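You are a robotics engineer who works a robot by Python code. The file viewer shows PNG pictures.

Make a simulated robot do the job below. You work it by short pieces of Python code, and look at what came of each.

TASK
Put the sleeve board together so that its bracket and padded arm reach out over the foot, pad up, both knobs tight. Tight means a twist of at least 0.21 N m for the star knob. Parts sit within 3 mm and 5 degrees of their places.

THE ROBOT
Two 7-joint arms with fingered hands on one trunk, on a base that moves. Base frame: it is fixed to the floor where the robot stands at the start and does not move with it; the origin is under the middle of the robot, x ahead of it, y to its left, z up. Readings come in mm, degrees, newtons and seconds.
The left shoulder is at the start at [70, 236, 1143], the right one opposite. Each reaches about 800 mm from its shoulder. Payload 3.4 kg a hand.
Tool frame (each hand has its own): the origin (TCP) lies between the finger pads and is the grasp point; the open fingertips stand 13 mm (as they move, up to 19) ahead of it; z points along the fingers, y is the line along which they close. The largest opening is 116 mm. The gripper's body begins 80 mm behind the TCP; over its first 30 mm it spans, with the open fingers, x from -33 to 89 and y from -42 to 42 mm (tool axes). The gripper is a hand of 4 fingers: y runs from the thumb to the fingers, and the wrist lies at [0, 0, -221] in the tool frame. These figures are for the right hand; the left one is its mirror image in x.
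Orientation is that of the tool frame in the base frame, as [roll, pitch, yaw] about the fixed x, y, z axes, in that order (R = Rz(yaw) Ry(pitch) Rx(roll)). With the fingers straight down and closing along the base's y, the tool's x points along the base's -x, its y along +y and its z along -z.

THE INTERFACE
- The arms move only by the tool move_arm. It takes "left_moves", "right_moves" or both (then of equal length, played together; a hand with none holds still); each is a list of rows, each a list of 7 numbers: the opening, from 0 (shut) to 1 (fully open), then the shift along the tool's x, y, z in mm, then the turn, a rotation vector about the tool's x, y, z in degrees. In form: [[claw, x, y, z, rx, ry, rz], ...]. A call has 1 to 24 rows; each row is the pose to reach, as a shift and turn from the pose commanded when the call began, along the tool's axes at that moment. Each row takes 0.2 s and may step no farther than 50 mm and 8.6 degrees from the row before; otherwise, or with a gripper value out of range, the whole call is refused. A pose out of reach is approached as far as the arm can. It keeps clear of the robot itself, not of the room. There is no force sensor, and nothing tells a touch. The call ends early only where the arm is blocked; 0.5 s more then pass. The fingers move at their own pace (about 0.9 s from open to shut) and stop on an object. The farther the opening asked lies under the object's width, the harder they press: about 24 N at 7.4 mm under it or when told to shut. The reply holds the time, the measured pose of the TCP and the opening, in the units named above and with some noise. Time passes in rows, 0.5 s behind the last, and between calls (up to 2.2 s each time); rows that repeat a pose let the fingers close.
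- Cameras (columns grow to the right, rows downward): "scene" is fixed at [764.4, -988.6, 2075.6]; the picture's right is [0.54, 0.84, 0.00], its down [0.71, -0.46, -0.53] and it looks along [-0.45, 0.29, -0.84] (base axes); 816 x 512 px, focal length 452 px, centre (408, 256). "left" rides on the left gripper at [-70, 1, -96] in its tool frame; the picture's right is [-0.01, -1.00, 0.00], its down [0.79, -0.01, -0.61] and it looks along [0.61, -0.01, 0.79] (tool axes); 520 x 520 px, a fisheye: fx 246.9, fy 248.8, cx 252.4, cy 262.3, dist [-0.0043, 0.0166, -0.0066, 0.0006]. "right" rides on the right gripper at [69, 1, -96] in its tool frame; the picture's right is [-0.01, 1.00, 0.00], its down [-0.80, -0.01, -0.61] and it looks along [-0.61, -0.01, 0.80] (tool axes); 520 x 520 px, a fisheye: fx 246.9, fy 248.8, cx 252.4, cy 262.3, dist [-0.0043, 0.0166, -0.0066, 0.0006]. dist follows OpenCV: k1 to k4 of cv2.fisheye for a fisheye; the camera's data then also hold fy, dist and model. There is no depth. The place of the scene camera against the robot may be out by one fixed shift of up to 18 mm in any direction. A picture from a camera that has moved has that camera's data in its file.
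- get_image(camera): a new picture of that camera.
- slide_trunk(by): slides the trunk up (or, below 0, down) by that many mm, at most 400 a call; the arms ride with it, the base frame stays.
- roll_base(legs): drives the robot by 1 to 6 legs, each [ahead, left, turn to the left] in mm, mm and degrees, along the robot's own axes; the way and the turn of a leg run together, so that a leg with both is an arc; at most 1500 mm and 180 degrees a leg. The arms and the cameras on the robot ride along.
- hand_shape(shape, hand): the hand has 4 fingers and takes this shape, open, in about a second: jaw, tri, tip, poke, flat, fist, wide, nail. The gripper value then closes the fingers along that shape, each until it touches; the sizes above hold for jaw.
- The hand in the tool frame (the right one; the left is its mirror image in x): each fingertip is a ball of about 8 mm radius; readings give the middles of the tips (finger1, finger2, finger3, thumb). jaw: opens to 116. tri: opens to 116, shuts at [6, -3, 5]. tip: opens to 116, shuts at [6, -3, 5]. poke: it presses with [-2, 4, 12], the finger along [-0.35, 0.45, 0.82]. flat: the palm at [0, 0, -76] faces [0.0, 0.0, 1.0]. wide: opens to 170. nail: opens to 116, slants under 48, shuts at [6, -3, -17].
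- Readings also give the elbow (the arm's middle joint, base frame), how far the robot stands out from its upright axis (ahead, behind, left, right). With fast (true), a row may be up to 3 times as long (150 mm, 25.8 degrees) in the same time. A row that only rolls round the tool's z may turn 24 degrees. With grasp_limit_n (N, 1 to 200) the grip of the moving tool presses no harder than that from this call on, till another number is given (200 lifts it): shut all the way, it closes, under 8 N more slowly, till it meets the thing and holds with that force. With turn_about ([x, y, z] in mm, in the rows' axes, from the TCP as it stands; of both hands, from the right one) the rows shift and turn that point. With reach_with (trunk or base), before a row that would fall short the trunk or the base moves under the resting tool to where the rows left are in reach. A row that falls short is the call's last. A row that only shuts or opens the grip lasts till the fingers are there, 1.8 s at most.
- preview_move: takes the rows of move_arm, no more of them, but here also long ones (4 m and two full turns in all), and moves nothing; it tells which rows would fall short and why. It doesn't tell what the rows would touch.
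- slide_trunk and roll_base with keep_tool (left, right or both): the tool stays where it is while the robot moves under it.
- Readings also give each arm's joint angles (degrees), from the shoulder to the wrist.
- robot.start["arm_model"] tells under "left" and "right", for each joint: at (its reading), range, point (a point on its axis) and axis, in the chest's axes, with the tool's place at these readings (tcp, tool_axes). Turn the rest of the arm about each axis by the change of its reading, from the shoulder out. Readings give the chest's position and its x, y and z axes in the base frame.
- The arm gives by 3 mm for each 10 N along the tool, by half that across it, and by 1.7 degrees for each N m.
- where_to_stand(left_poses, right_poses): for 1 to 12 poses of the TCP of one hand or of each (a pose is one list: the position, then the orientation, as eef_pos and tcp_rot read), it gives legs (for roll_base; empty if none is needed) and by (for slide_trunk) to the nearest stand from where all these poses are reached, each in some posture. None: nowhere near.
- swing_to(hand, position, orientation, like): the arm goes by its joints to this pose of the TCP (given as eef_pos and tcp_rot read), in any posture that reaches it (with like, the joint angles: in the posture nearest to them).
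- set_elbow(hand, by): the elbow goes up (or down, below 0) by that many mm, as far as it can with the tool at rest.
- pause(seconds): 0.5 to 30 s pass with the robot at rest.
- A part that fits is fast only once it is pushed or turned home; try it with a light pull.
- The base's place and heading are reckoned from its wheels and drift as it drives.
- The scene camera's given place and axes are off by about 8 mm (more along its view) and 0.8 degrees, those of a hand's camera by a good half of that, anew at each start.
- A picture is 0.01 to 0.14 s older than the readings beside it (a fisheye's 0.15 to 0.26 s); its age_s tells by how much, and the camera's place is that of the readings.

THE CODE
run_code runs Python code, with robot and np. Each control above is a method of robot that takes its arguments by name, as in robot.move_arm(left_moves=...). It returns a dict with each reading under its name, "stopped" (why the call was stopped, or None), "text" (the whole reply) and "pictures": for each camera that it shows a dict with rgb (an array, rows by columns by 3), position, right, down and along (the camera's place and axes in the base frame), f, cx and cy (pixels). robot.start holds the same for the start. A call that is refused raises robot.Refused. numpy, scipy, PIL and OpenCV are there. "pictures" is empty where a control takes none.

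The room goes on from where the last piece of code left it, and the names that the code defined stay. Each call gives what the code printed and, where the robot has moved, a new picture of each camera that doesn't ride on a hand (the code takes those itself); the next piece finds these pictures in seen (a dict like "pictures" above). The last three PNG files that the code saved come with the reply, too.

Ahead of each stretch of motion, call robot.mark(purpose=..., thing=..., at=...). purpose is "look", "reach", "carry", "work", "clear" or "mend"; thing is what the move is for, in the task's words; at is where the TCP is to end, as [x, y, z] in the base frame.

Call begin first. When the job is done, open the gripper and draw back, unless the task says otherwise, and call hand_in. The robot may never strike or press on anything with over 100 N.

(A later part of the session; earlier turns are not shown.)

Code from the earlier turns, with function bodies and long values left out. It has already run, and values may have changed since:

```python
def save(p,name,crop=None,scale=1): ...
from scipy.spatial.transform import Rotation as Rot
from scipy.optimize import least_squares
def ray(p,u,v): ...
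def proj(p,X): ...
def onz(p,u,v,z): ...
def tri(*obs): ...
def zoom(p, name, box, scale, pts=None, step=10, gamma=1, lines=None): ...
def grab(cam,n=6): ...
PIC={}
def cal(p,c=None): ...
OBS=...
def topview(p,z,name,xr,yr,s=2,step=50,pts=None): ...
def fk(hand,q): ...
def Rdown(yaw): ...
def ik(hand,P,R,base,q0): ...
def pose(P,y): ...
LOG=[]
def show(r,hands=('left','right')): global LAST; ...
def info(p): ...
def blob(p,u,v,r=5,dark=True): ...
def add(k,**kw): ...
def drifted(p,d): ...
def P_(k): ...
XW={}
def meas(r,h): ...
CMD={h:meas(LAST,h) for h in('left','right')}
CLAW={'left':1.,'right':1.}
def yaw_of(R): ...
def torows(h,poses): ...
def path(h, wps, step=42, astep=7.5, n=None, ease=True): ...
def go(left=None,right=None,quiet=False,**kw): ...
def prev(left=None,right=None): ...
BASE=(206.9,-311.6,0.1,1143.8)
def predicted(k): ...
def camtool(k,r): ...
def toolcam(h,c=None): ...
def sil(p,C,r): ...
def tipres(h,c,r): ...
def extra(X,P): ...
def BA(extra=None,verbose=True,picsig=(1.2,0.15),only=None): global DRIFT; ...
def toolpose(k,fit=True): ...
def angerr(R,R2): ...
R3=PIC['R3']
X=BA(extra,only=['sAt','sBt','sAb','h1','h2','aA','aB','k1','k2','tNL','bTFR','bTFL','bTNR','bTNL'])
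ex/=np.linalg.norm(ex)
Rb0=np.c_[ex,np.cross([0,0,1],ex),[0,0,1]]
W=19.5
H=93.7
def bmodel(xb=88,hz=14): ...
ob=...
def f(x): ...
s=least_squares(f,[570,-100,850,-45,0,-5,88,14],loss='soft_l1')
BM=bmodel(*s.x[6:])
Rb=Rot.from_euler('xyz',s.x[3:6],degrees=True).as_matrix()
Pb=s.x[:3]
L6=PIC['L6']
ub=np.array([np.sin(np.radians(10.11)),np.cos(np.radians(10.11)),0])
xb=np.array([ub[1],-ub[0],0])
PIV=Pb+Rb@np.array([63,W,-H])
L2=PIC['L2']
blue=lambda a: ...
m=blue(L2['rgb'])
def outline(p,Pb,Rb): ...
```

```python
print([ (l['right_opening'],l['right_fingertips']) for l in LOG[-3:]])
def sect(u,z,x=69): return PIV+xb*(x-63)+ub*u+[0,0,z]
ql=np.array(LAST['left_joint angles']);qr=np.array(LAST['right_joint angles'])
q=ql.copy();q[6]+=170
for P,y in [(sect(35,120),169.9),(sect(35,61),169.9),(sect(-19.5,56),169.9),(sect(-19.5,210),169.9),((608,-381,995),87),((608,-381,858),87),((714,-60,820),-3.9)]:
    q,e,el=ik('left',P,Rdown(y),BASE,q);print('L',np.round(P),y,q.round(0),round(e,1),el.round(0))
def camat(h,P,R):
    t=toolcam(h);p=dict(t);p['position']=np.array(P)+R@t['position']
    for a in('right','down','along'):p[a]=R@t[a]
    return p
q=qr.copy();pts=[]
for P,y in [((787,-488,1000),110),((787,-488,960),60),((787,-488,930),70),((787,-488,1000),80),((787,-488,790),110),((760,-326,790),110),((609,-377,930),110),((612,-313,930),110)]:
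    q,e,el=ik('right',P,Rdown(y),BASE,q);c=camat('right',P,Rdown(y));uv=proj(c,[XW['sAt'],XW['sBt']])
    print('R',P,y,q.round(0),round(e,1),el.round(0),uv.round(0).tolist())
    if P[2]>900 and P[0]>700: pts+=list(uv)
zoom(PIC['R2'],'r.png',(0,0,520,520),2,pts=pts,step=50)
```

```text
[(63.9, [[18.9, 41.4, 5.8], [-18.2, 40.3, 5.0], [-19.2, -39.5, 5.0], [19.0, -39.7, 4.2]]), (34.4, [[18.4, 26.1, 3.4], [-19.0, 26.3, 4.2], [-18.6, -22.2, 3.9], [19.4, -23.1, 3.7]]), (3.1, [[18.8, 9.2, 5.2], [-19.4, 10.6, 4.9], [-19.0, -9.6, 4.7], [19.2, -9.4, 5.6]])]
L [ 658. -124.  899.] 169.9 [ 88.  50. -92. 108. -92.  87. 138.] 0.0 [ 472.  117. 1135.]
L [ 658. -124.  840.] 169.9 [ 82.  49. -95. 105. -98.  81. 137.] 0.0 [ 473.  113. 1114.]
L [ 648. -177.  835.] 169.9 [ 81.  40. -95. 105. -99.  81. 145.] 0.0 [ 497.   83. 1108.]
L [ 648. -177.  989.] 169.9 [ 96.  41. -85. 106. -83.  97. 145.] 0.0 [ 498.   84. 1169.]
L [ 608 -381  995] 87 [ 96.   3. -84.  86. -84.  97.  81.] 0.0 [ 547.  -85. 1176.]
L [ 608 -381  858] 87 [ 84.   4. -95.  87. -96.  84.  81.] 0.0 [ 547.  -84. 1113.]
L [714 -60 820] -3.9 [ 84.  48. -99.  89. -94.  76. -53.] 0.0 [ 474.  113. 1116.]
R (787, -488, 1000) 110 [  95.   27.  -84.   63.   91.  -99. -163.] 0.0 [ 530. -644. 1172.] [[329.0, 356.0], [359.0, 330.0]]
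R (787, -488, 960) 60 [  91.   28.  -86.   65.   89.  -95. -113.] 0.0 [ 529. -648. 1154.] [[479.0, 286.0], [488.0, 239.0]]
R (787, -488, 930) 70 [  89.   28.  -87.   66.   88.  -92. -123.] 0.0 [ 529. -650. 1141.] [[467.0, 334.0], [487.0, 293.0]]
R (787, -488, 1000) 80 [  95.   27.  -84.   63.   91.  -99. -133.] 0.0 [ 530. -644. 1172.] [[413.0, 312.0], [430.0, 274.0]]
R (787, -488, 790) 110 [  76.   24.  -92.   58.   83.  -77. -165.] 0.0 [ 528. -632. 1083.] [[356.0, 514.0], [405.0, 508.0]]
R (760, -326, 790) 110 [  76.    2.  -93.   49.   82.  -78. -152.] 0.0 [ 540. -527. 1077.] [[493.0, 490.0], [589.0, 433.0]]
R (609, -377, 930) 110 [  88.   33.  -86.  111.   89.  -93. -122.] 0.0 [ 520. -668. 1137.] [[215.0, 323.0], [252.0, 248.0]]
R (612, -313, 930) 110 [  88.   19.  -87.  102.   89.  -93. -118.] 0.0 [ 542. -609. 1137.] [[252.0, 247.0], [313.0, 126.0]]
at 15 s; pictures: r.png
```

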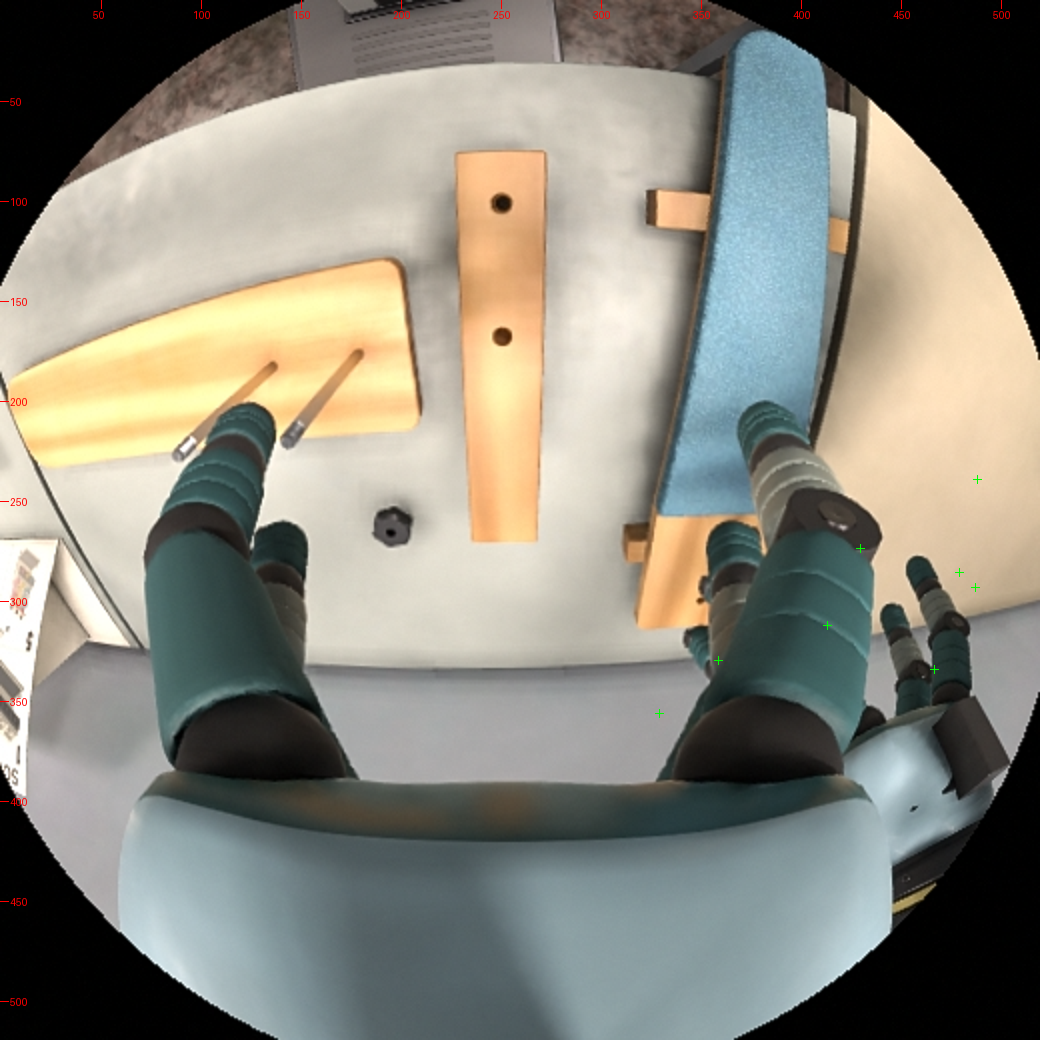

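```python
def rollrows(h,angles,claw=None):
    P,R=CMD[h]
    return [(P.copy(),Rot.from_euler('z',a,degrees=True).as_matrix()@R,CLAW[h] if claw is None else claw) for a in angles]
def chain(h,first,wps,**kw):
    keep=(CMD[h],CLAW[h]);CMD[h]=first[-1][:2];CLAW[h]=first[-1][2]
    try: return first+path(h,wps,**kw)
    finally: CMD[h],CLAW[h]=keep
HOV=sect(34.7,118)-[3,-1.2,-.5]
pl=chain('left',rollrows('left',[14,37,60,83,106,122]),[(HOV+[12,12,25],158,.75),(HOV,169.9,.703)],astep=8,ease=False)
pr=path('right',[((700,-370,1003),35,.25),((787,-488,930),70,.45)],astep=8)
print(len(pl),len(pr));prev(pl+[pl[-1]]*max(0,len(pr)-len(pl)),pr+[pr[-1]]*max(0,len(pl)-len(pr)))
robot.mark(purpose='mend',thing='bracket (fallen against the padded arm)',at=HOV.tolist())
r=go(left=pl,right=pr);print(r['left_fingertips'])
PIC['L7']=grab('left',1);PIC['R7']=grab('right',1)
P,R=toolpose('L7',False);print(P,yaw_of(R),P-CMD['left'][0])
zoom(PIC['L7'],'l.png',(0,0,520,520),2,step=50,lines=outline(P_('L7'),Pb,Rb))
zoom(PIC['R7'],'r.png',(0,0,520,520),2,step=50)
```

```text
13 11
every row is in reach
left fingertips at the last pose, as now bent (base frame): [[626.0, -185.0, 893.0], [663.0, -192.0, 893.0], [686.0, -62.0, 893.0], [649.0, -55.0, 893.0]]
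right fingertips at the last pose, as now bent (base frame): [[772.0, -503.0, 925.0], [784.0, -467.0, 925.0], [802.0, -473.0, 925.0], [789.0, -509.0, 925.0]]
t 19.1 stopped: None base [204.6, -312.1, 0.2] chest [210.5, -309.5, 1156.2]
  left [656.4, -122.2, 896.7] [-179.8, 0.1, -10.2] open 79.2 q [84.9, 50.8, -90.5, 109.4, -94.7, 87.1, 138.5]
  right [786.1, -488.5, 927.8] [180.0, 0.2, -110.0] open 50.7 q [85.2, 29.6, -82.7, 68.5, 84.4, -92.7, -121.3]
   err left [ 1.7  0.4 -1.3] [ 0.21  0.06 -0.1 ]
   err right [-0.9 -0.5 -2.2] [ 0.19 -0.07 -0.  ]
[[-18.7, 48.7, 3.7], [18.8, 48.0, 3.8], [18.8, -47.7, 3.2], [-18.5, -48.1, 4.0]]
[ 653.71 -124.27  897.78] 169.77200087654987 [-1.01 -1.67 -0.2 ]
at 19 s; pictures: scene, l.png, r.png
```

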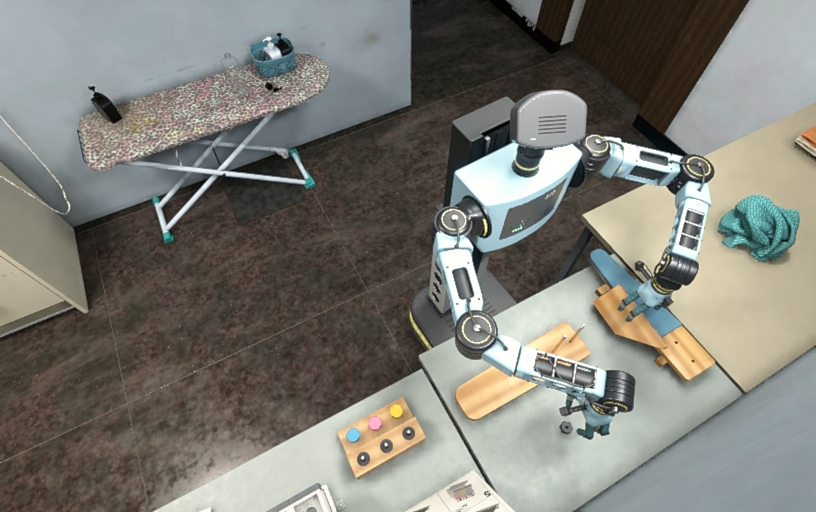

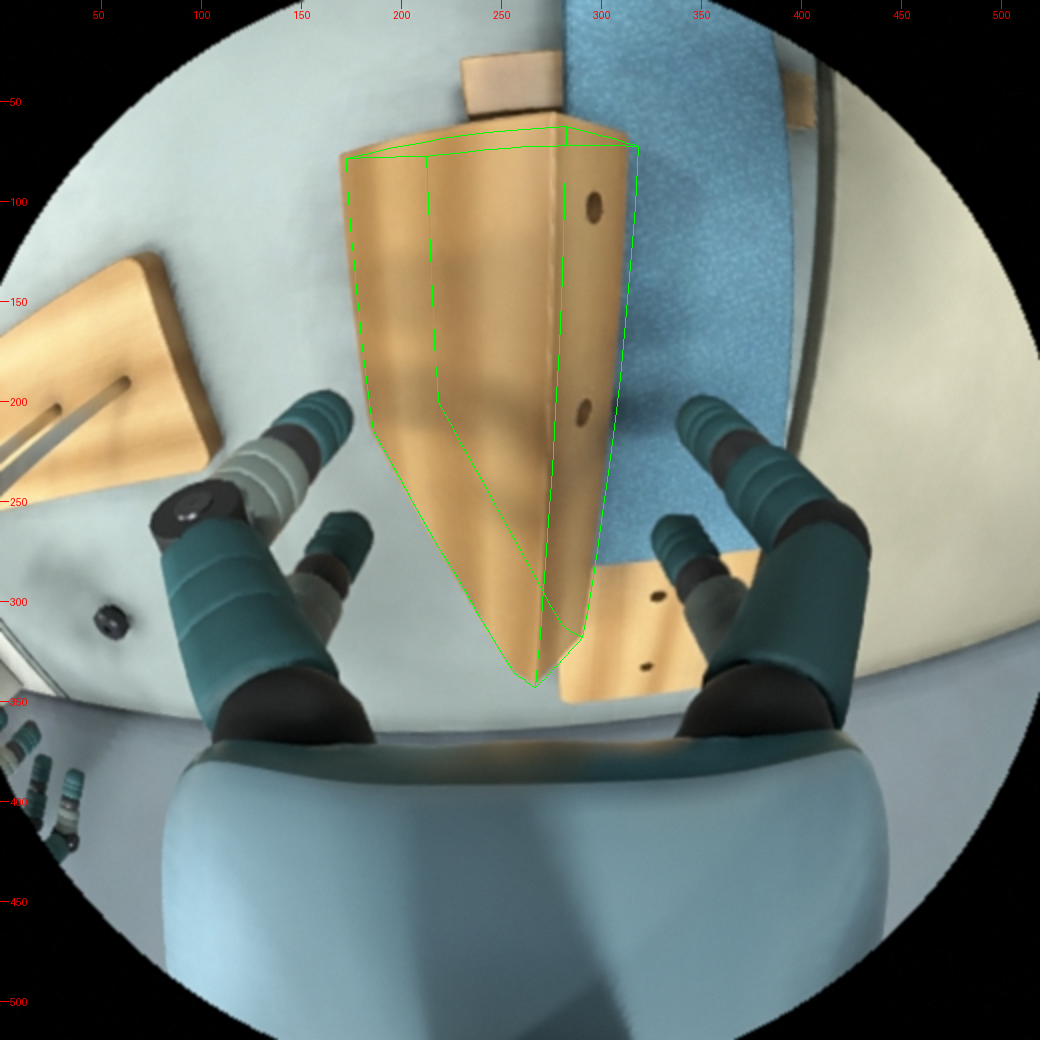

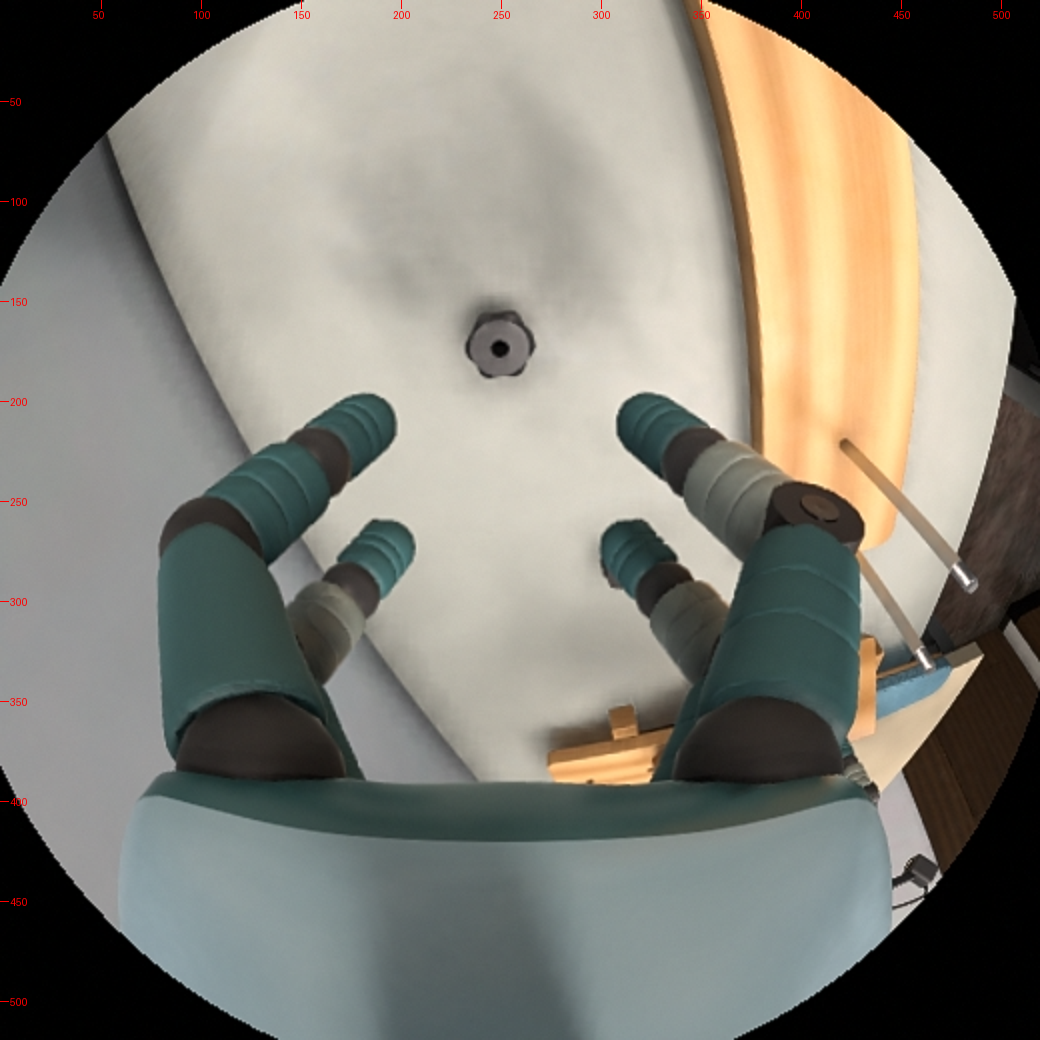

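```python
old=PIC['L7'];info(old)
PIC['L7']=grab('left',1);PIC['R7']=grab('right',1);info(PIC['L7'])
P,R=toolpose('L7',False);print(P,yaw_of(R),P-CMD['left'][0])
zoom(PIC['L7'],'l.png',(155,40,345,230),6,lines=outline(P_('L7'),Pb,Rb))
zoom(PIC['L7'],'l2.png',(230,260,350,360),8,lines=outline(P_('L7'),Pb,Rb))
```

```text
[ 586.1 -112.5  994.4] [0.17 0.99 0.  ] [ 0.78 -0.14  0.6 ] [ 0.6 -0.1 -0.8] 0.223
[ 586.1 -112.5  994.4] [0.17 0.99 0.  ] [ 0.78 -0.14  0.6 ] [ 0.6 -0.1 -0.8] 0.223
[ 653.71 -124.27  897.78] 169.77200087654987 [-1.01 -1.67 -0.2 ]
at 19 s; pictures: l.png, l2.png
```

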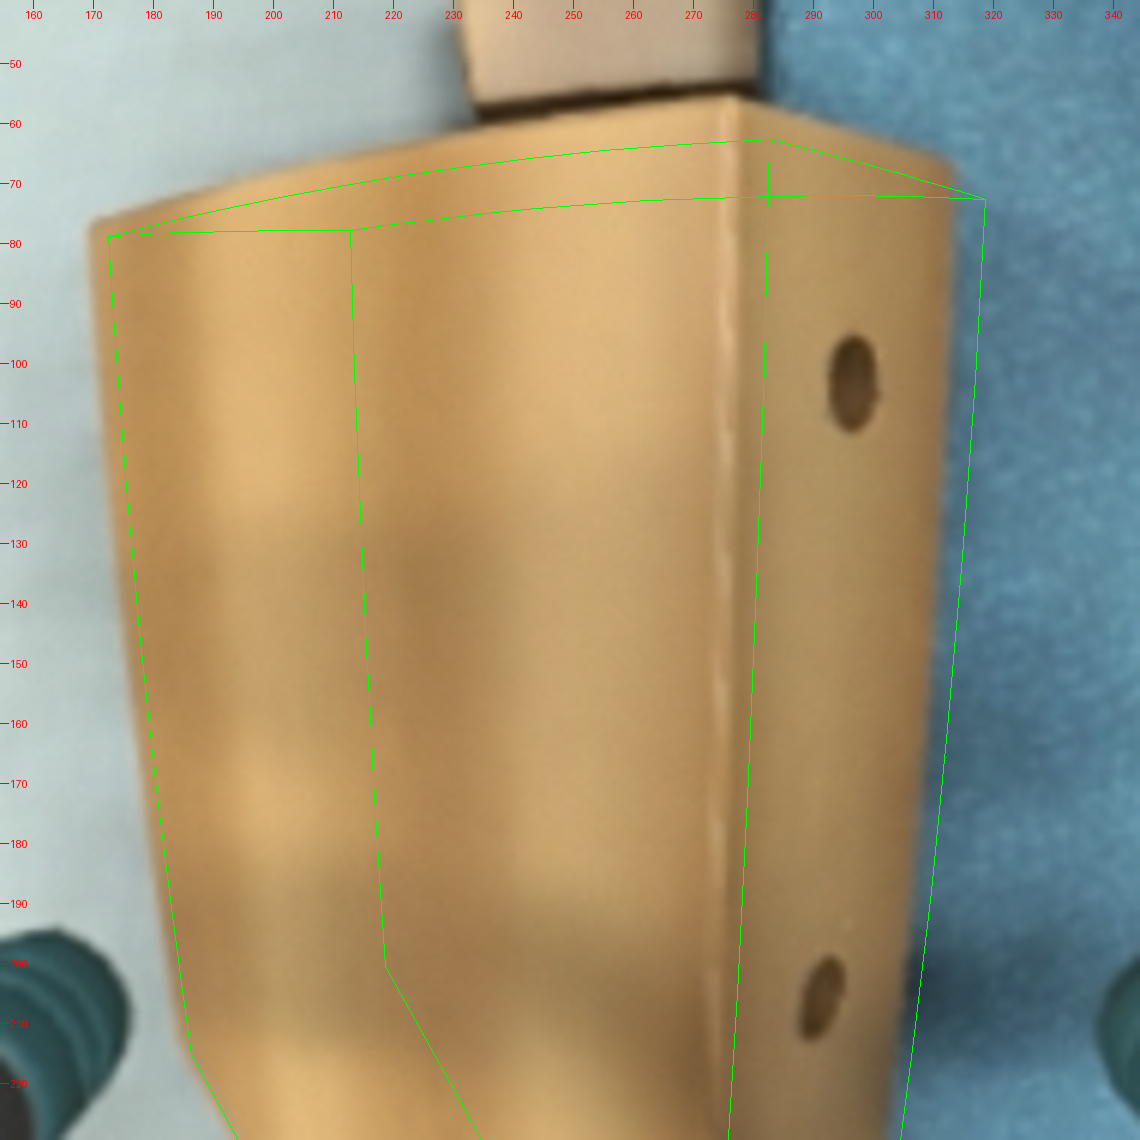

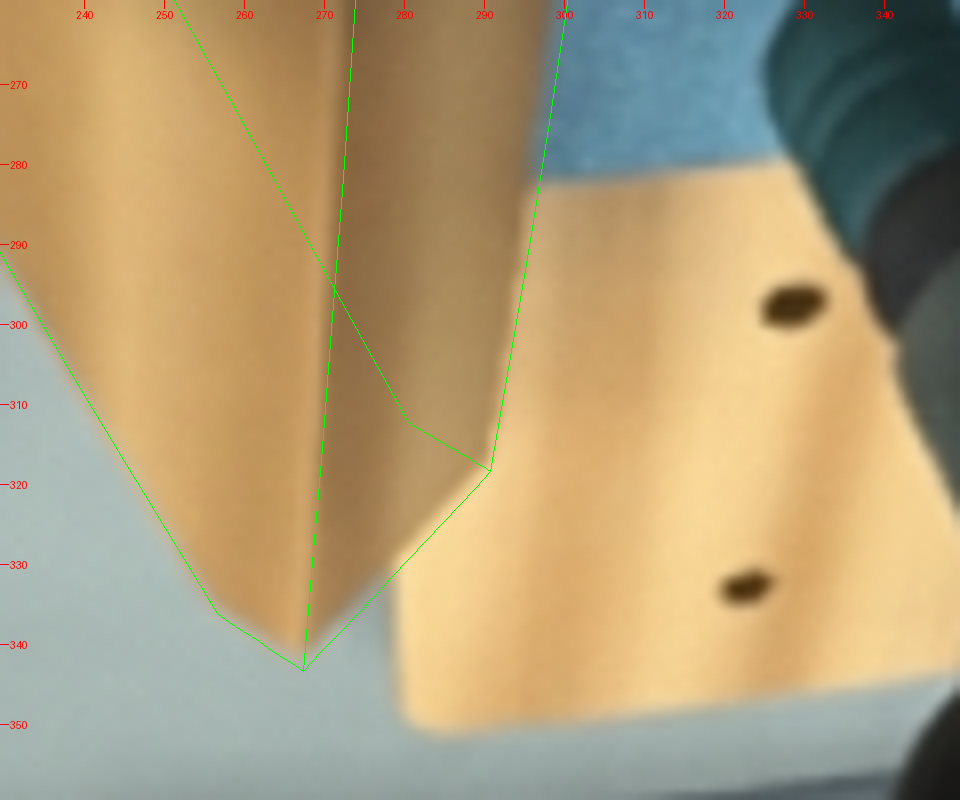

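```python
r=robot.pause(seconds=0.5);show(r);print(r['left_fingertips'])
PIC['L7']=grab('left',1);PIC['R7']=grab('right',1);info(PIC['L7'])
P,R=toolpose('L7',False);print(P,yaw_of(R),P-CMD['left'][0])
zoom(PIC['L7'],'l.png',(155,40,345,230),6,lines=outline(P_('L7'),Pb,Rb))
zoom(PIC['L7'],'l2.png',(230,260,350,360),8,lines=outline(P_('L7'),Pb,Rb))
zoom(PIC['R7'],'r.png',(400,200,510,350),7,pts=list(predicted('R7').values()))
```

```text
t 19.6 stopped: None base [204.6, -312.1, 0.2] chest [210.5, -309.5, 1156.2]
  left [656.4, -122.2, 896.7] [-179.8, 0.1, -10.2] open 79.2 q [84.9, 50.8, -90.5, 109.4, -94.7, 87.1, 138.4]
  right [786.1, -488.4, 927.7] [180.0, 0.2, -110.0] open 50.7 q [85.2, 29.5, -82.7, 68.5, 84.4, -92.7, -121.3]
[[-18.7, 48.7, 3.7], [18.8, 48.0, 3.8], [18.8, -47.7, 3.2], [-18.5, -48.1, 4.0]]
[ 586.1 -112.5  994.4] [0.17 0.99 0.  ] [ 0.78 -0.14  0.6 ] [ 0.6 -0.1 -0.8] 0.232
[ 653.71 -124.28  897.78] 169.76483458684743 [-1.01 -1.68 -0.2 ]
at 20 s; pictures: scene, l.png, l2.png, r.png
```

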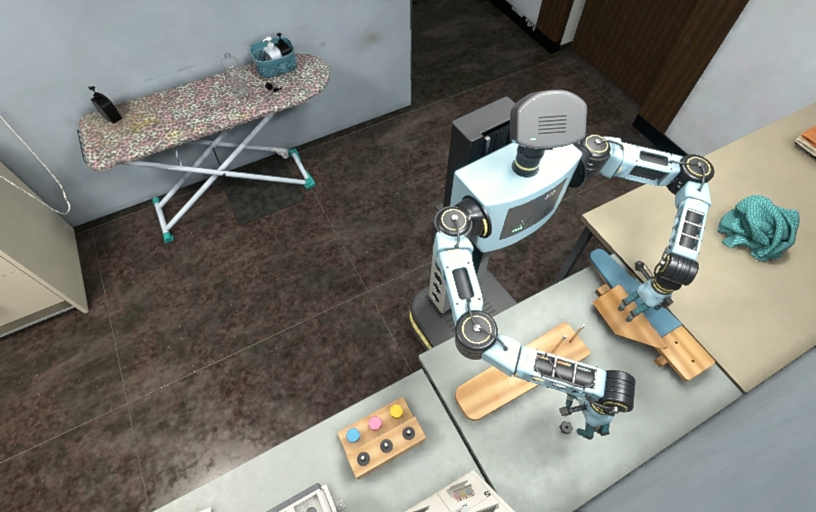

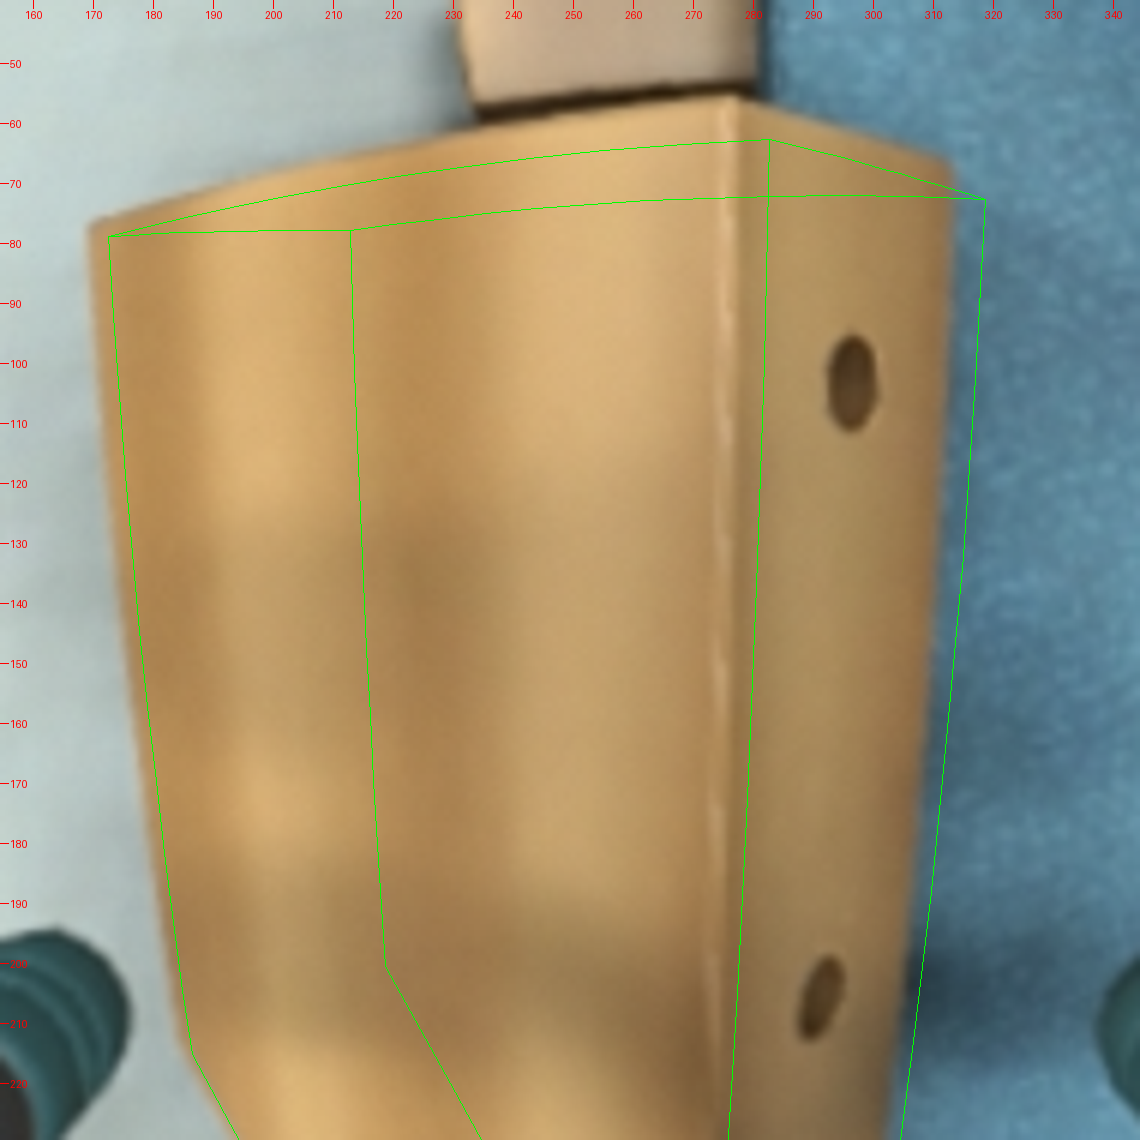

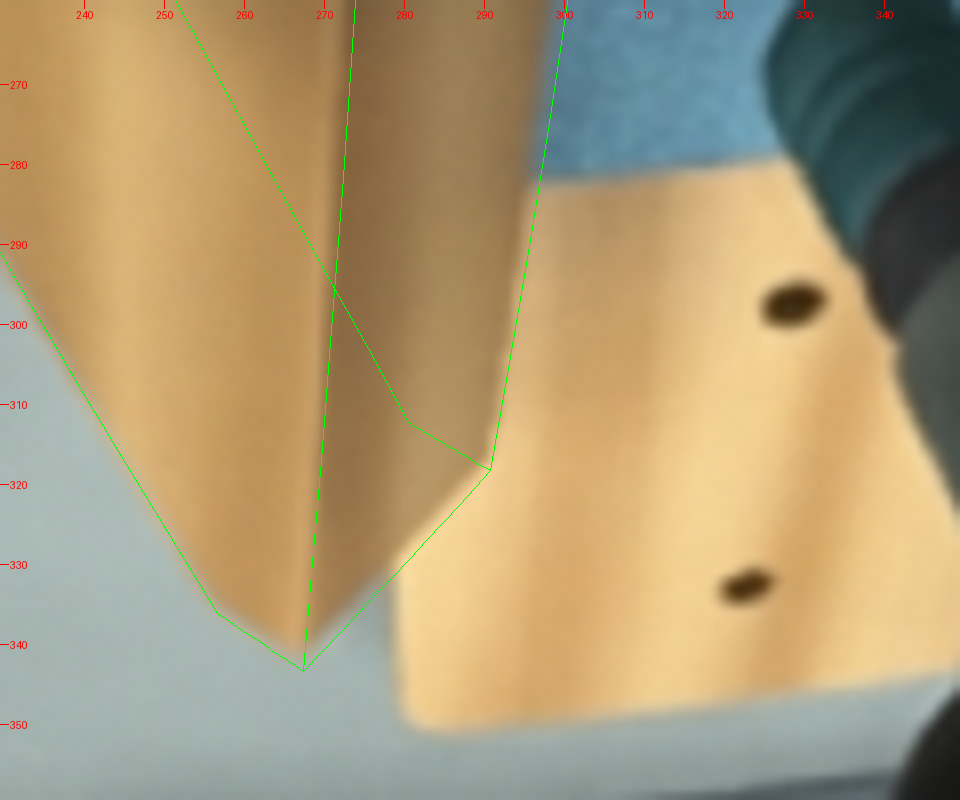

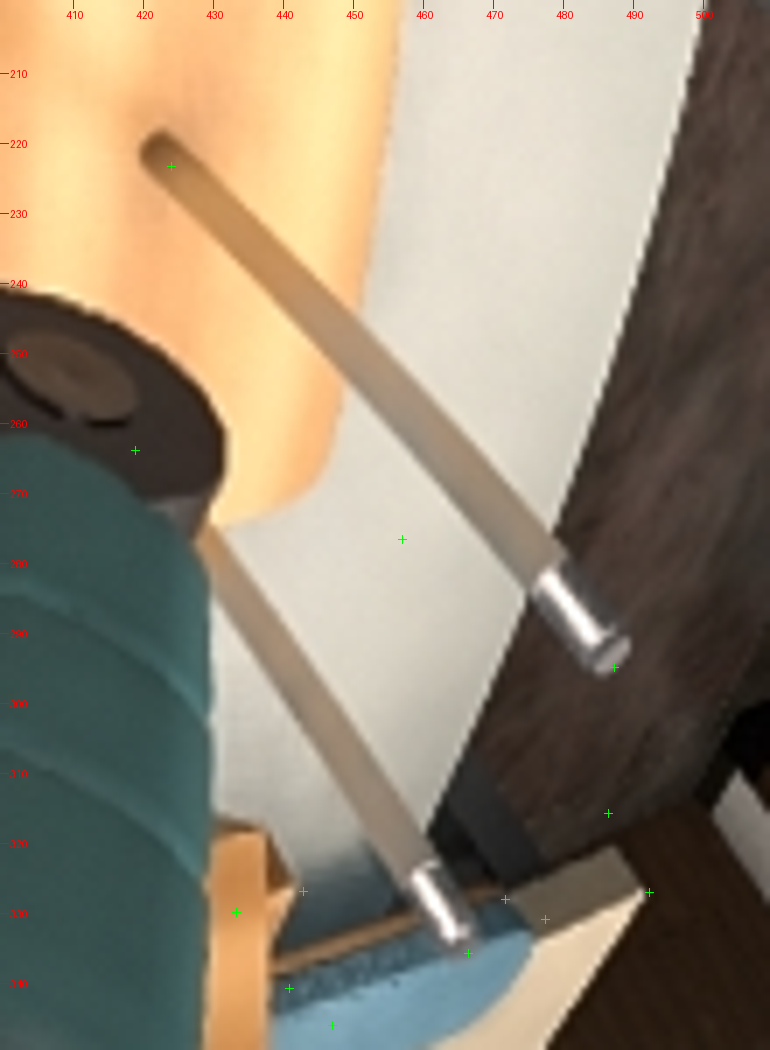

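```python
L7,R7,R6,S6=PIC['L7'],PIC['R7'],PIC['R6'],PIC['S6']
for k in ob: add(k,**{n+'_l':uv for n,uv in ob[k].items() if not(k=='R6' and n in('TNL','h1'))})
add('L7',h1_l=blob(L7,296.5,103.3,11),h2_l=blob(L7,291.5,205.8,10),TNR_l=(277,54.8),TNL_l=(314,66),BNR_l=(169,76.3),BFR_l=(184.5,213),TFR_l=(267.5,341.5),TFL_l=(290.3,317),
    aA2=blob(L7,322.8,332.8,5),aB2=blob(L7,328.7,297.5,6),sAb=(61.5,190.7),sBb=(27.8,203.7),k1=(53.8,311))
add('L6',aA2=blob(L6,252,36,8),aB2=blob(L6,251.5,101.3,8),sAt=(475,297.9),sBt=(502.3,295.3),k1=(458.1,142.4),sBb=(454.9,241.2),tNL=(203.7,315.3))
add('S6',aA2=blob(S6,692.6,360.6,3),aB2=blob(S6,675.7,342,3))
add('R7',sBb=(422.2,221.2),sBt=(487,293.3),sAt=(465.6,334.5),k2=blob(R7,249.4,173.6,7),t3=(491.6,327.3))
add('R6',sAb=(178.6+OBS['R2']['sAb'][0]*0,176.6)) if False else None
print(predicted('R6')['sAt'],predicted('L7')['sAb'],predicted('L7')['sBb'],predicted('L7')['k1'])
_extra0=extra
def extra(X,P):
    r=_extra0(X,P);n=np.linalg.norm
    r+=[(n(X['h1_l']-X['h2_l'])-n(X['h1']-X['h2']))/.2,(n(X['aA2']-X['aB2'])-n(X['h1']-X['h2']))/.2,(X['aA2']-X['aA'])[2]/.3,(X['aB2']-X['aA'])[2]/.3]
    return r
X=BA(extra,only=['sAt','sBt','sAb','aA2','aB2','k1','k2','tNL']+[n for n in OBS if n.endswith('_l')])
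def kabsch(A,B):
    A=np.array(A,float);B=np.array(B,float);R=Rot.align_vectors(B-B.mean(0),A-A.mean(0))[0].as_matrix();t=B.mean(0)-R@A.mean(0)
    return t,R,np.linalg.norm(A@R.T+t-B,axis=1)
ns=[n for n in BM if n+'_l' in X]
Pb,Rb,e=kabsch([BM[n] for n in ns],[X[n+'_l'] for n in ns]);print(Pb,Rot.from_matrix(Rb).as_euler('xyz',degrees=True),e)
for n in ('BNL','BFL','TNL','TFL'):print(n,Pb+Rb@BM[n])
P,R=toolpose('L7');print(P,yaw_of(R),P-CMD['left'][0],angerr(R,CMD['left'][1]))
```

```text
[146.2  219.11] [ 63.53 192.58] [ 29.69 205.84] [114.58 297.6 ]
scene [ 9.26 -2.81  2.72 -0.69 -0.18 -0.54] [4.27 4.19 3.89 0.17 0.17 0.17]
left [-1.82  3.48 -3.69  0.09 -0.07  0.22] [0.45 1.02 1.17 0.12 0.11 0.13]
right [ 0.69  0.75  0.65  0.21 -0.04 -0.26] [0.45 1.05 1.21 0.13 0.12 0.13]
drift [ 0.53 -3.05 -0.19] [1.33 1.32 0.14] [array([ 68.  ,   0.68, -96.24]), array([ -68.26,    1.82, -101.54])]
sAb [ 612.5 -314.4  800.9] [0.8 0.7 1.6]
sAt [ 612.3 -314.3  924.3] [0.8 0.7 1.5]
sBt [ 608.8 -378.2  924.9] [0.8 0.7 1.5]
k1 [ 760.3 -327.6  799.3] [0.9 0.8 1.7]
k2 [ 787.7 -489.4  799.3] [1.1 1.  1.7]
tNL [457.4  42.5 778.7] [1.4 1.2 1.9]
h1_l [593.  -88.9 855.9] [0.8 0.8 1.8]
h2_l [656.2 -99.5 855.3] [0.8 0.7 1.7]
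TNL_l [570.4 -72.2 840.2] [0.9 0.8 1.9]
TNR_l [566.4 -97.  870.4] [0.9 0.8 1.8]
BNR_l [ 554.7 -167.2  811. ] [0.9 0.8 2. ]
BFR_l [ 667.  -186.2  809.4] [0.8 0.8 1.8]
MFR_l [ 776.1 -143.6  861. ] [0.9 1.  2.3]
TFR_l [ 777.5 -132.9  869.1] [0.9 0.8 1.7]
TFL_l [ 781.5 -108.5  840.2] [0.9 0.8 1.8]
aA2 [847.3 -67.9 819.8] [1.  0.9 1.8]
aB2 [783.4 -63.6 819.8] [0.9 0.9 1.8]
pic {'R2': [0.3, -0.8, 0.2, -0.1, 0.1, 0.1], 'R3': [-0.1, -0.1, -0.8, -0.1, -0.1, -0.1], 'R6': [-0.1, -0.7, 0.9, -0.0, 0.0, -0.0], 'L6': [-0.7, 0.9, -0.2, -0.0, 0.1, -0.0], 'L7': [0.7, 1.7, 0.8, 0.1, 0.1, 0.1], 'R7': [1.7, 0.8, 0.2, 0.0, 0.1, -0.0]}
big residuals [('TNR_l', 'R6', [-1.2, 0.0]), ('k1', 'L7', [58.3, -13.9])]
[593.33 -88.77 855.63] [-49.83   0.33  -9.76] [0.47 0.14 0.72 1.01 0.58 0.6  0.82 0.64 1.02]
BNL [ 558.66 -142.69  780.43]
BFL [ 670.96 -162.    779.77]
TNL [571.14 -72.19 840.87]
TFL [ 781.25 -108.31  839.64]
[ 655.54 -123.71  898.04] 169.70864668158328 [ 0.82 -1.11  0.06] [ 0.39  0.1  -0.19]
at 20 s; pictures: none, as the robot has not moved
```

```python
OBS['k2']['L7']=OBS['k1'].pop('L7')
X=BA(extra,verbose=False)
Pb,Rb,e=kabsch([BM[n] for n in ns],[X[n+'_l'] for n in ns])
xb=Rb[:,0]*[1,1,0];xb/=np.linalg.norm(xb);ub=np.cross([0,0,1],xb);PIV=Pb+Rb@np.array([63,W,-H]);YB=np.degrees(np.arctan2(xb[1],xb[0]))
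TL=Pb+Rb@np.array([69,W,0]);print(PIV,YB,(TL-PIV)@ub,TL[2]-PIV[2])
P,R=toolpose('L7');OFF={'left':P-CMD['left'][0]};print(OFF)
tc=toolcam('left')
for x,top,inn in((-19,194.5,176.3),(-19,197,337.3),(19,255,186),(19,256.3,325)):
    def f(v):
        s=sil(tc,(x,v[0],v[1]),7.5);return [s[:,1].min()-top,(s[:,0].max() if inn<250 else s[:,0].min())-inn]
    print(least_squares(f,[48 if inn<250 else -48,4]).x)
T=sect(35.5,TL[2]-PIV[2]-1.0)
robot.mark(purpose='mend',thing='bracket (fallen against the padded arm)',at=T.tolist())
r=go(left=path('left',[(T-OFF['left']+[0,0,25],180+YB+.2,.703),(T-OFF['left'],180+YB+.2,.703)],step=16),grasp_limit_n=10);print(r['left_fingertips'])
PIC['L8']=grab('left',1)
P,R=toolpose('L8',False);print(P,yaw_of(R),P-CMD['left'][0])
zoom(PIC['L8'],'l.png',(0,0,520,520),2,step=50,lines=outline(P_('L8'),Pb,Rb))
```

```text
[ 645.05 -157.46  780.43] -9.746308224663494 71.63499647094397 60.369181631132165
{'left': array([ 0.53, -0.64,  0.13])}
[46.64  6.07]
[-48.31   4.73]
[47.5   7.43]
[-48.92   6.85]
t 20.9 stopped: None base [204.6, -312.1, 0.2] chest [210.5, -309.5, 1156.2]
  left [657.8, -123.7, 842.1] [-179.8, 0.1, -9.6] open 79.2 q [79.1, 49.1, -93.5, 106.2, -100.5, 81.0, 138.5]
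   err left [ 1.4 -0.8  2.4] [ 0.21  0.07 -0.05]
[[-18.7, 48.7, 3.7], [18.8, 48.0, 3.8], [18.8, -47.7, 3.2], [-18.5, -48.1, 4.0]]
[ 655.3  -124.5   838.97] 170.4191371087142 [-1.15 -1.64 -0.69]
at 21 s; pictures: scene, l.png
```

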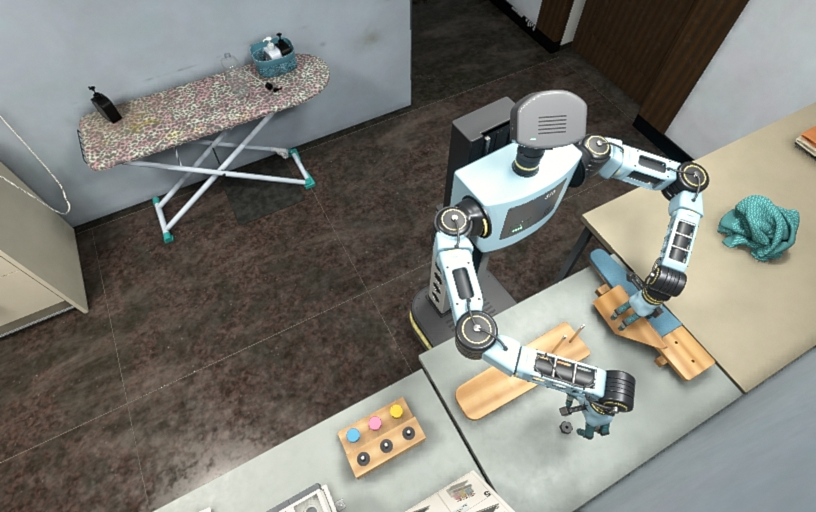

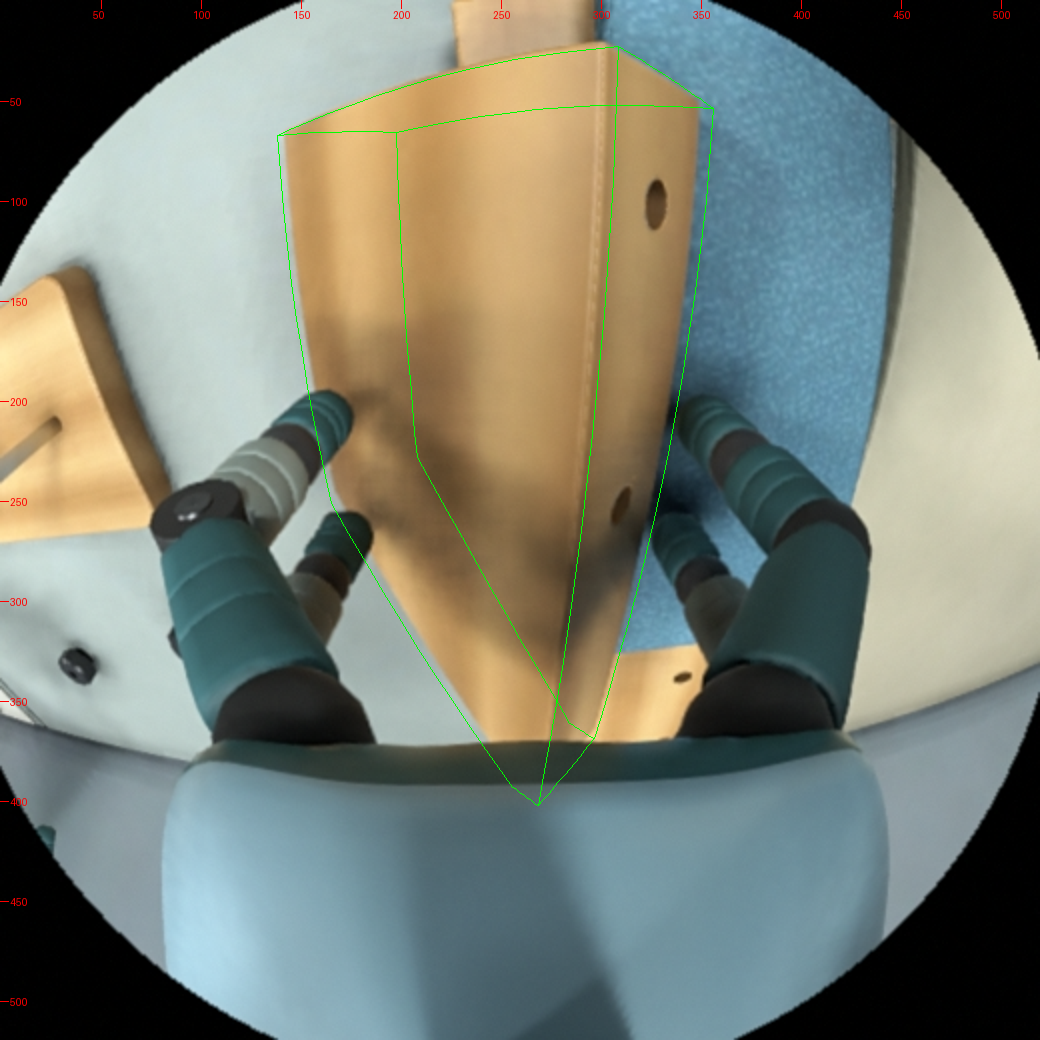

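```python
old=PIC['L8'];PIC['L8']=grab('left',1);L8=PIC['L8'];info(old);info(L8)
zoom(L8,'l.png',(120,0,370,130),5)
zoom(L8,'l2.png',(270,170,400,370),5,gamma=.6)
print(blob(L8,327,101,15),blob(L8,309.5,252,12),blob(old,327,101,15),blob(old,309.5,252,12))
```

```text
[ 587.6 -113.3  935.6] [0.16 0.99 0.  ] [ 0.79 -0.13  0.6 ] [ 0.6  -0.09 -0.8 ] 0.203
[ 587.6 -113.3  935.6] [0.16 0.99 0.  ] [ 0.79 -0.13  0.6 ] [ 0.6  -0.09 -0.8 ] 0.203
(327.46, 100.99) (317.91, 259.48) (327.45, 101.02) (318.32, 259.67)
at 21 s; pictures: l.png, l2.png
```

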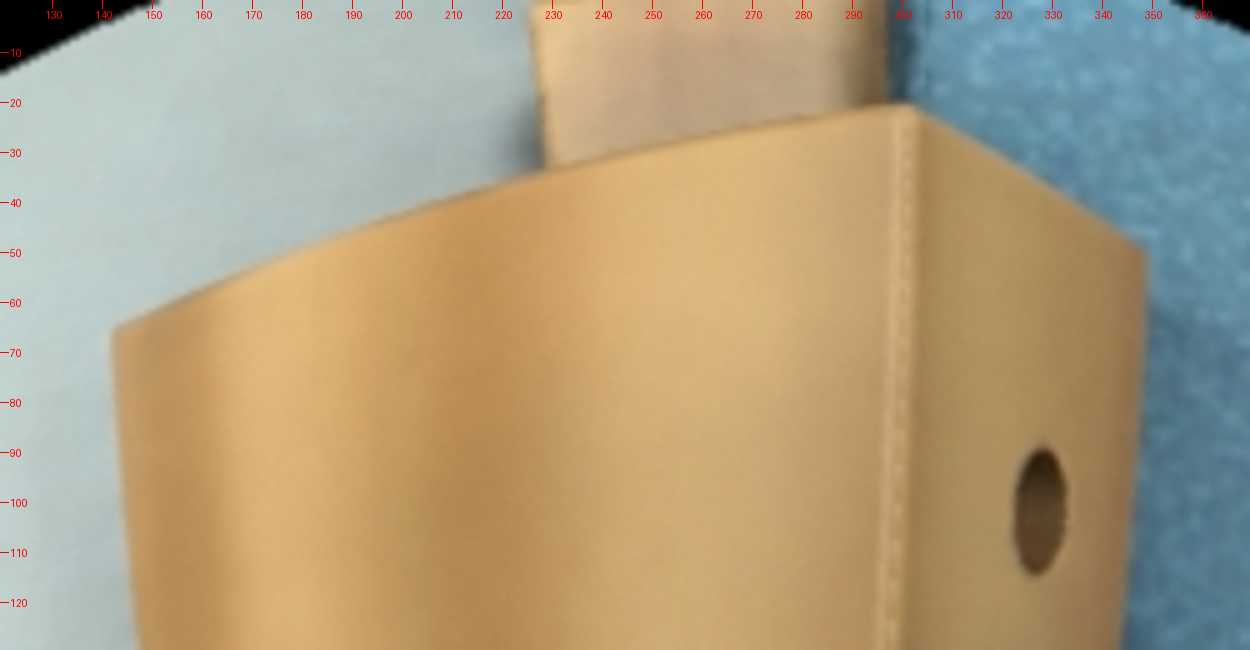

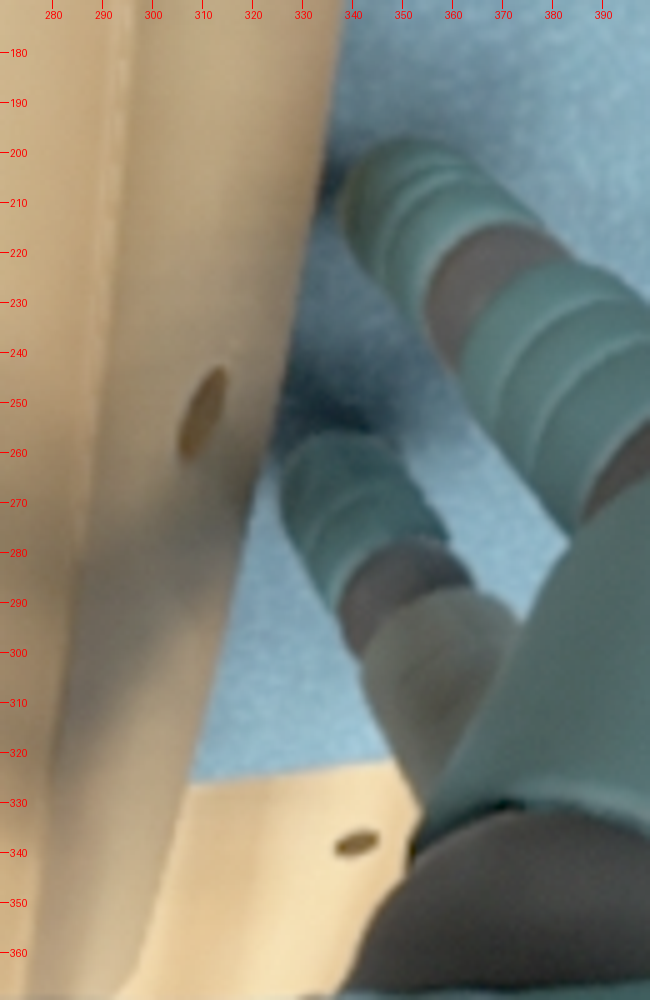

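```python
add('L8',h1_l=(327.5,101.6),h2_l=(310,252.2),TNR_l=(301.8,19.7),TNL_l=(349,49.7),BNR_l=(141.3,65.6),aB2=(340.8,338.2),sAb=(26.5,211.5),k2=(37.5,334))
print(predicted('L8')['k2'])
del OBS['k2']['L8']
X=BA(extra,picsig=(1.6,.15),only=['sAt','sBt','sAb','aA2','aB2','k1','k2','tNL']+[n for n in OBS if n.endswith('_l')])
Pb,Rb,e=kabsch([BM[n] for n in ns],[X[n+'_l'] for n in ns])
xb=Rb[:,0]*[1,1,0];xb/=np.linalg.norm(xb);ub=np.cross([0,0,1],xb);PIV=Pb+Rb@np.array([63,W,-H]);YB=np.degrees(np.arctan2(xb[1],xb[0]))
TL=Pb+Rb@np.array([69,W,0]);print(PIV,YB,(TL-PIV)@ub,TL[2]-PIV[2])
P,R=toolpose('L8');print(P,P-CMD['left'][0],'sect',(P-PIV)@xb+63,(P-PIV)@ub,(P-PIV)[2])
P,R=toolpose('L7');print(P,HOV)
```

```text
[ 35.81 339.18]
scene [ 8.31 -1.03  1.55 -0.58 -0.17 -0.51] [4.39 4.23 4.3  0.17 0.17 0.18]
left [-1.7   3.29 -4.11 -0.1  -0.19  0.16] [0.48 1.03 1.2  0.12 0.12 0.13]
right [ 0.61  0.73  0.94  0.33  0.02 -0.23] [0.46 1.08 1.26 0.13 0.13 0.14]
drift [ 0.8  -3.3  -0.17] [1.58 1.57 0.14] [array([ 67.84,   0.6 , -96.  ]), array([ -68.66,    1.7 , -101.77])]
sAb [ 612.1 -314.5  800.8] [0.8 0.8 1.7]
sAt [ 612.1 -314.4  923.9] [0.8 0.7 1.5]
sBt [ 608.6 -378.3  924.5] [0.9 0.8 1.5]
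k1 [ 760.  -327.4  797.6] [0.9 0.9 1.7]
k2 [ 787.  -489.2  797.5] [1.2 1.2 1.8]
tNL [456.6  43.  778.6] [1.4 1.3 1.9]
h1_l [592.5 -88.6 855.5] [0.8 0.8 1.8]
h2_l [655.8 -99.  854.8] [0.8 0.8 1.7]
TNL_l [570.3 -72.2 839.9] [0.9 0.9 1.9]
TNR_l [566.1 -96.8 870. ] [0.9 0.8 1.8]
BNR_l [ 554.9 -167.   810.7] [0.9 0.8 2. ]
BFR_l [ 667.  -186.1  809.3] [0.8 0.8 1.9]
MFR_l [ 776.2 -143.5  860.5] [0.9 1.  2.3]
TFR_l [ 777.6 -132.6  869.1] [0.9 0.9 1.7]
TFL_l [ 781.5 -108.2  840.3] [1.  0.9 1.8]
aA2 [847.4 -67.7 819.7] [1.1 1.  1.8]
aB2 [783.4 -63.4 819.7] [1.  0.9 1.8]
pic {'R3': [-0.1, -0.2, -1.1, -0.0, -0.1, -0.1], 'R6': [0.0, -1.0, 1.6, -0.0, 0.1, -0.1], 'L6': [-0.7, 0.4, 0.1, 0.0, 0.1, 0.0], 'L7': [1.7, 0.2, 1.0, -0.2, -0.1, -0.0], 'R7': [2.2, 0.6, 0.6, 0.0, 0.1, 0.0], 'L8': [0.6, 3.9, -2.3, 0.0, 0.0, 0.1]}
big residuals [('TNR_l', 'R6', [-1.2, -0.1]), ('k2', 'L7', [-0.2, 2.5])]
[ 644.97 -157.41  779.71] -9.717957518022565 71.67192466909292 60.328455543284235
[ 657.02 -124.09  843.14] [ 0.58 -1.23  3.48] sect 69.25352624785087 34.877323692028085 63.434173534654406
[ 655.   -122.94  897.28] [ 654.72 -122.6   897.98]
at 21 s; pictures: none, as the robot has not moved
```

```python
print(LAST['text'])
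r=robot.pause(seconds=0.5);show(r,['left']);print(r['left_fingertips'])
t=grab('left',1);info(t);print(blob(t,327,101,15),blob(L8,327,101,15))
for l in LOG[-4:]:
    p,R,_=fk('left',l['left_joint angles']);print(np.array(l['chest position'])+np.array(l['chest axes']).T@p,l['left_eef_pos'])
```

```text
time: 20.9
left_eef_pos: [657.8, -123.7, 842.1]
left_tcp_rot: [-179.8, 0.1, -9.6]
left_opening: 79.2
left_shape: jaw
left_fingertips: [[-18.7, 48.7, 3.7], [18.8, 48.0, 3.8], [18.8, -47.7, 3.2], [-18.5, -48.1, 4.0]]
left_joint angles: [79.1, 49.1, -93.5, 106.2, -100.5, 81.0, 138.5]
left_elbow: [474.0, 114.9, 1116.4]
right_eef_pos: [786.1, -488.4, 927.7]
right_tcp_rot: [180.0, 0.2, -110.0]
right_opening: 50.7
right_shape: jaw
right_fingertips: [[18.6, 33.3, 4.9], [-18.4, 34.5, 5.0], [-18.9, -33.3, 5.1], [19.4, -34.0, 5.3]]
right_joint angles: [85.2, 29.6, -82.7, 68.5, 84.4, -92.7, -121.3]
right_elbow: [529.9, -655.5, 1137.7]
left joints allow a turn about the tool's z of: [310.0, -30.0]
trunk travel left (down, up): [-663.0, 277.0]
robot x, y, heading: [204.6, -312.1, 0.2]
stands out: [650.0, 263.0, 489.0, 415.0]
chest position: [210.5, -309.5, 1156.2]
chest axes: [[1.0, 0.0019, -0.0032], [-0.0019, 1.0, -0.0002], [0.0032, 0.0002, 1.0]]
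t 21.4 stopped: None base [204.6, -312.1, 0.2] chest [210.4, -309.6, 1156.2]
  left [657.7, -123.8, 842.0] [-179.7, 0.1, -9.6] open 79.6 q [79.1, 49.1, -93.5, 106.3, -100.6, 81.0, 138.6]
[[-18.7, 48.7, 3.7], [18.8, 48.0, 3.8], [18.8, -47.7, 3.2], [-18.5, -48.1, 4.0]]
[ 587.4 -113.3  935.5] [0.16 0.99 0.  ] [ 0.79 -0.13  0.61] [ 0.6  -0.09 -0.8 ] 0.212
(330.2, 101.52) (327.46, 100.99)
[ 653.16 -120.18  897.81] [656.4, -122.2, 896.7]
[ 653.16 -120.18  897.81] [656.4, -122.2, 896.7]
[ 655.89 -120.78  840.95] [657.8, -123.7, 842.1]
[ 655.69 -121.07  841.05] [657.7, -123.8, 842.0]
at 21 s; pictures: scene
```

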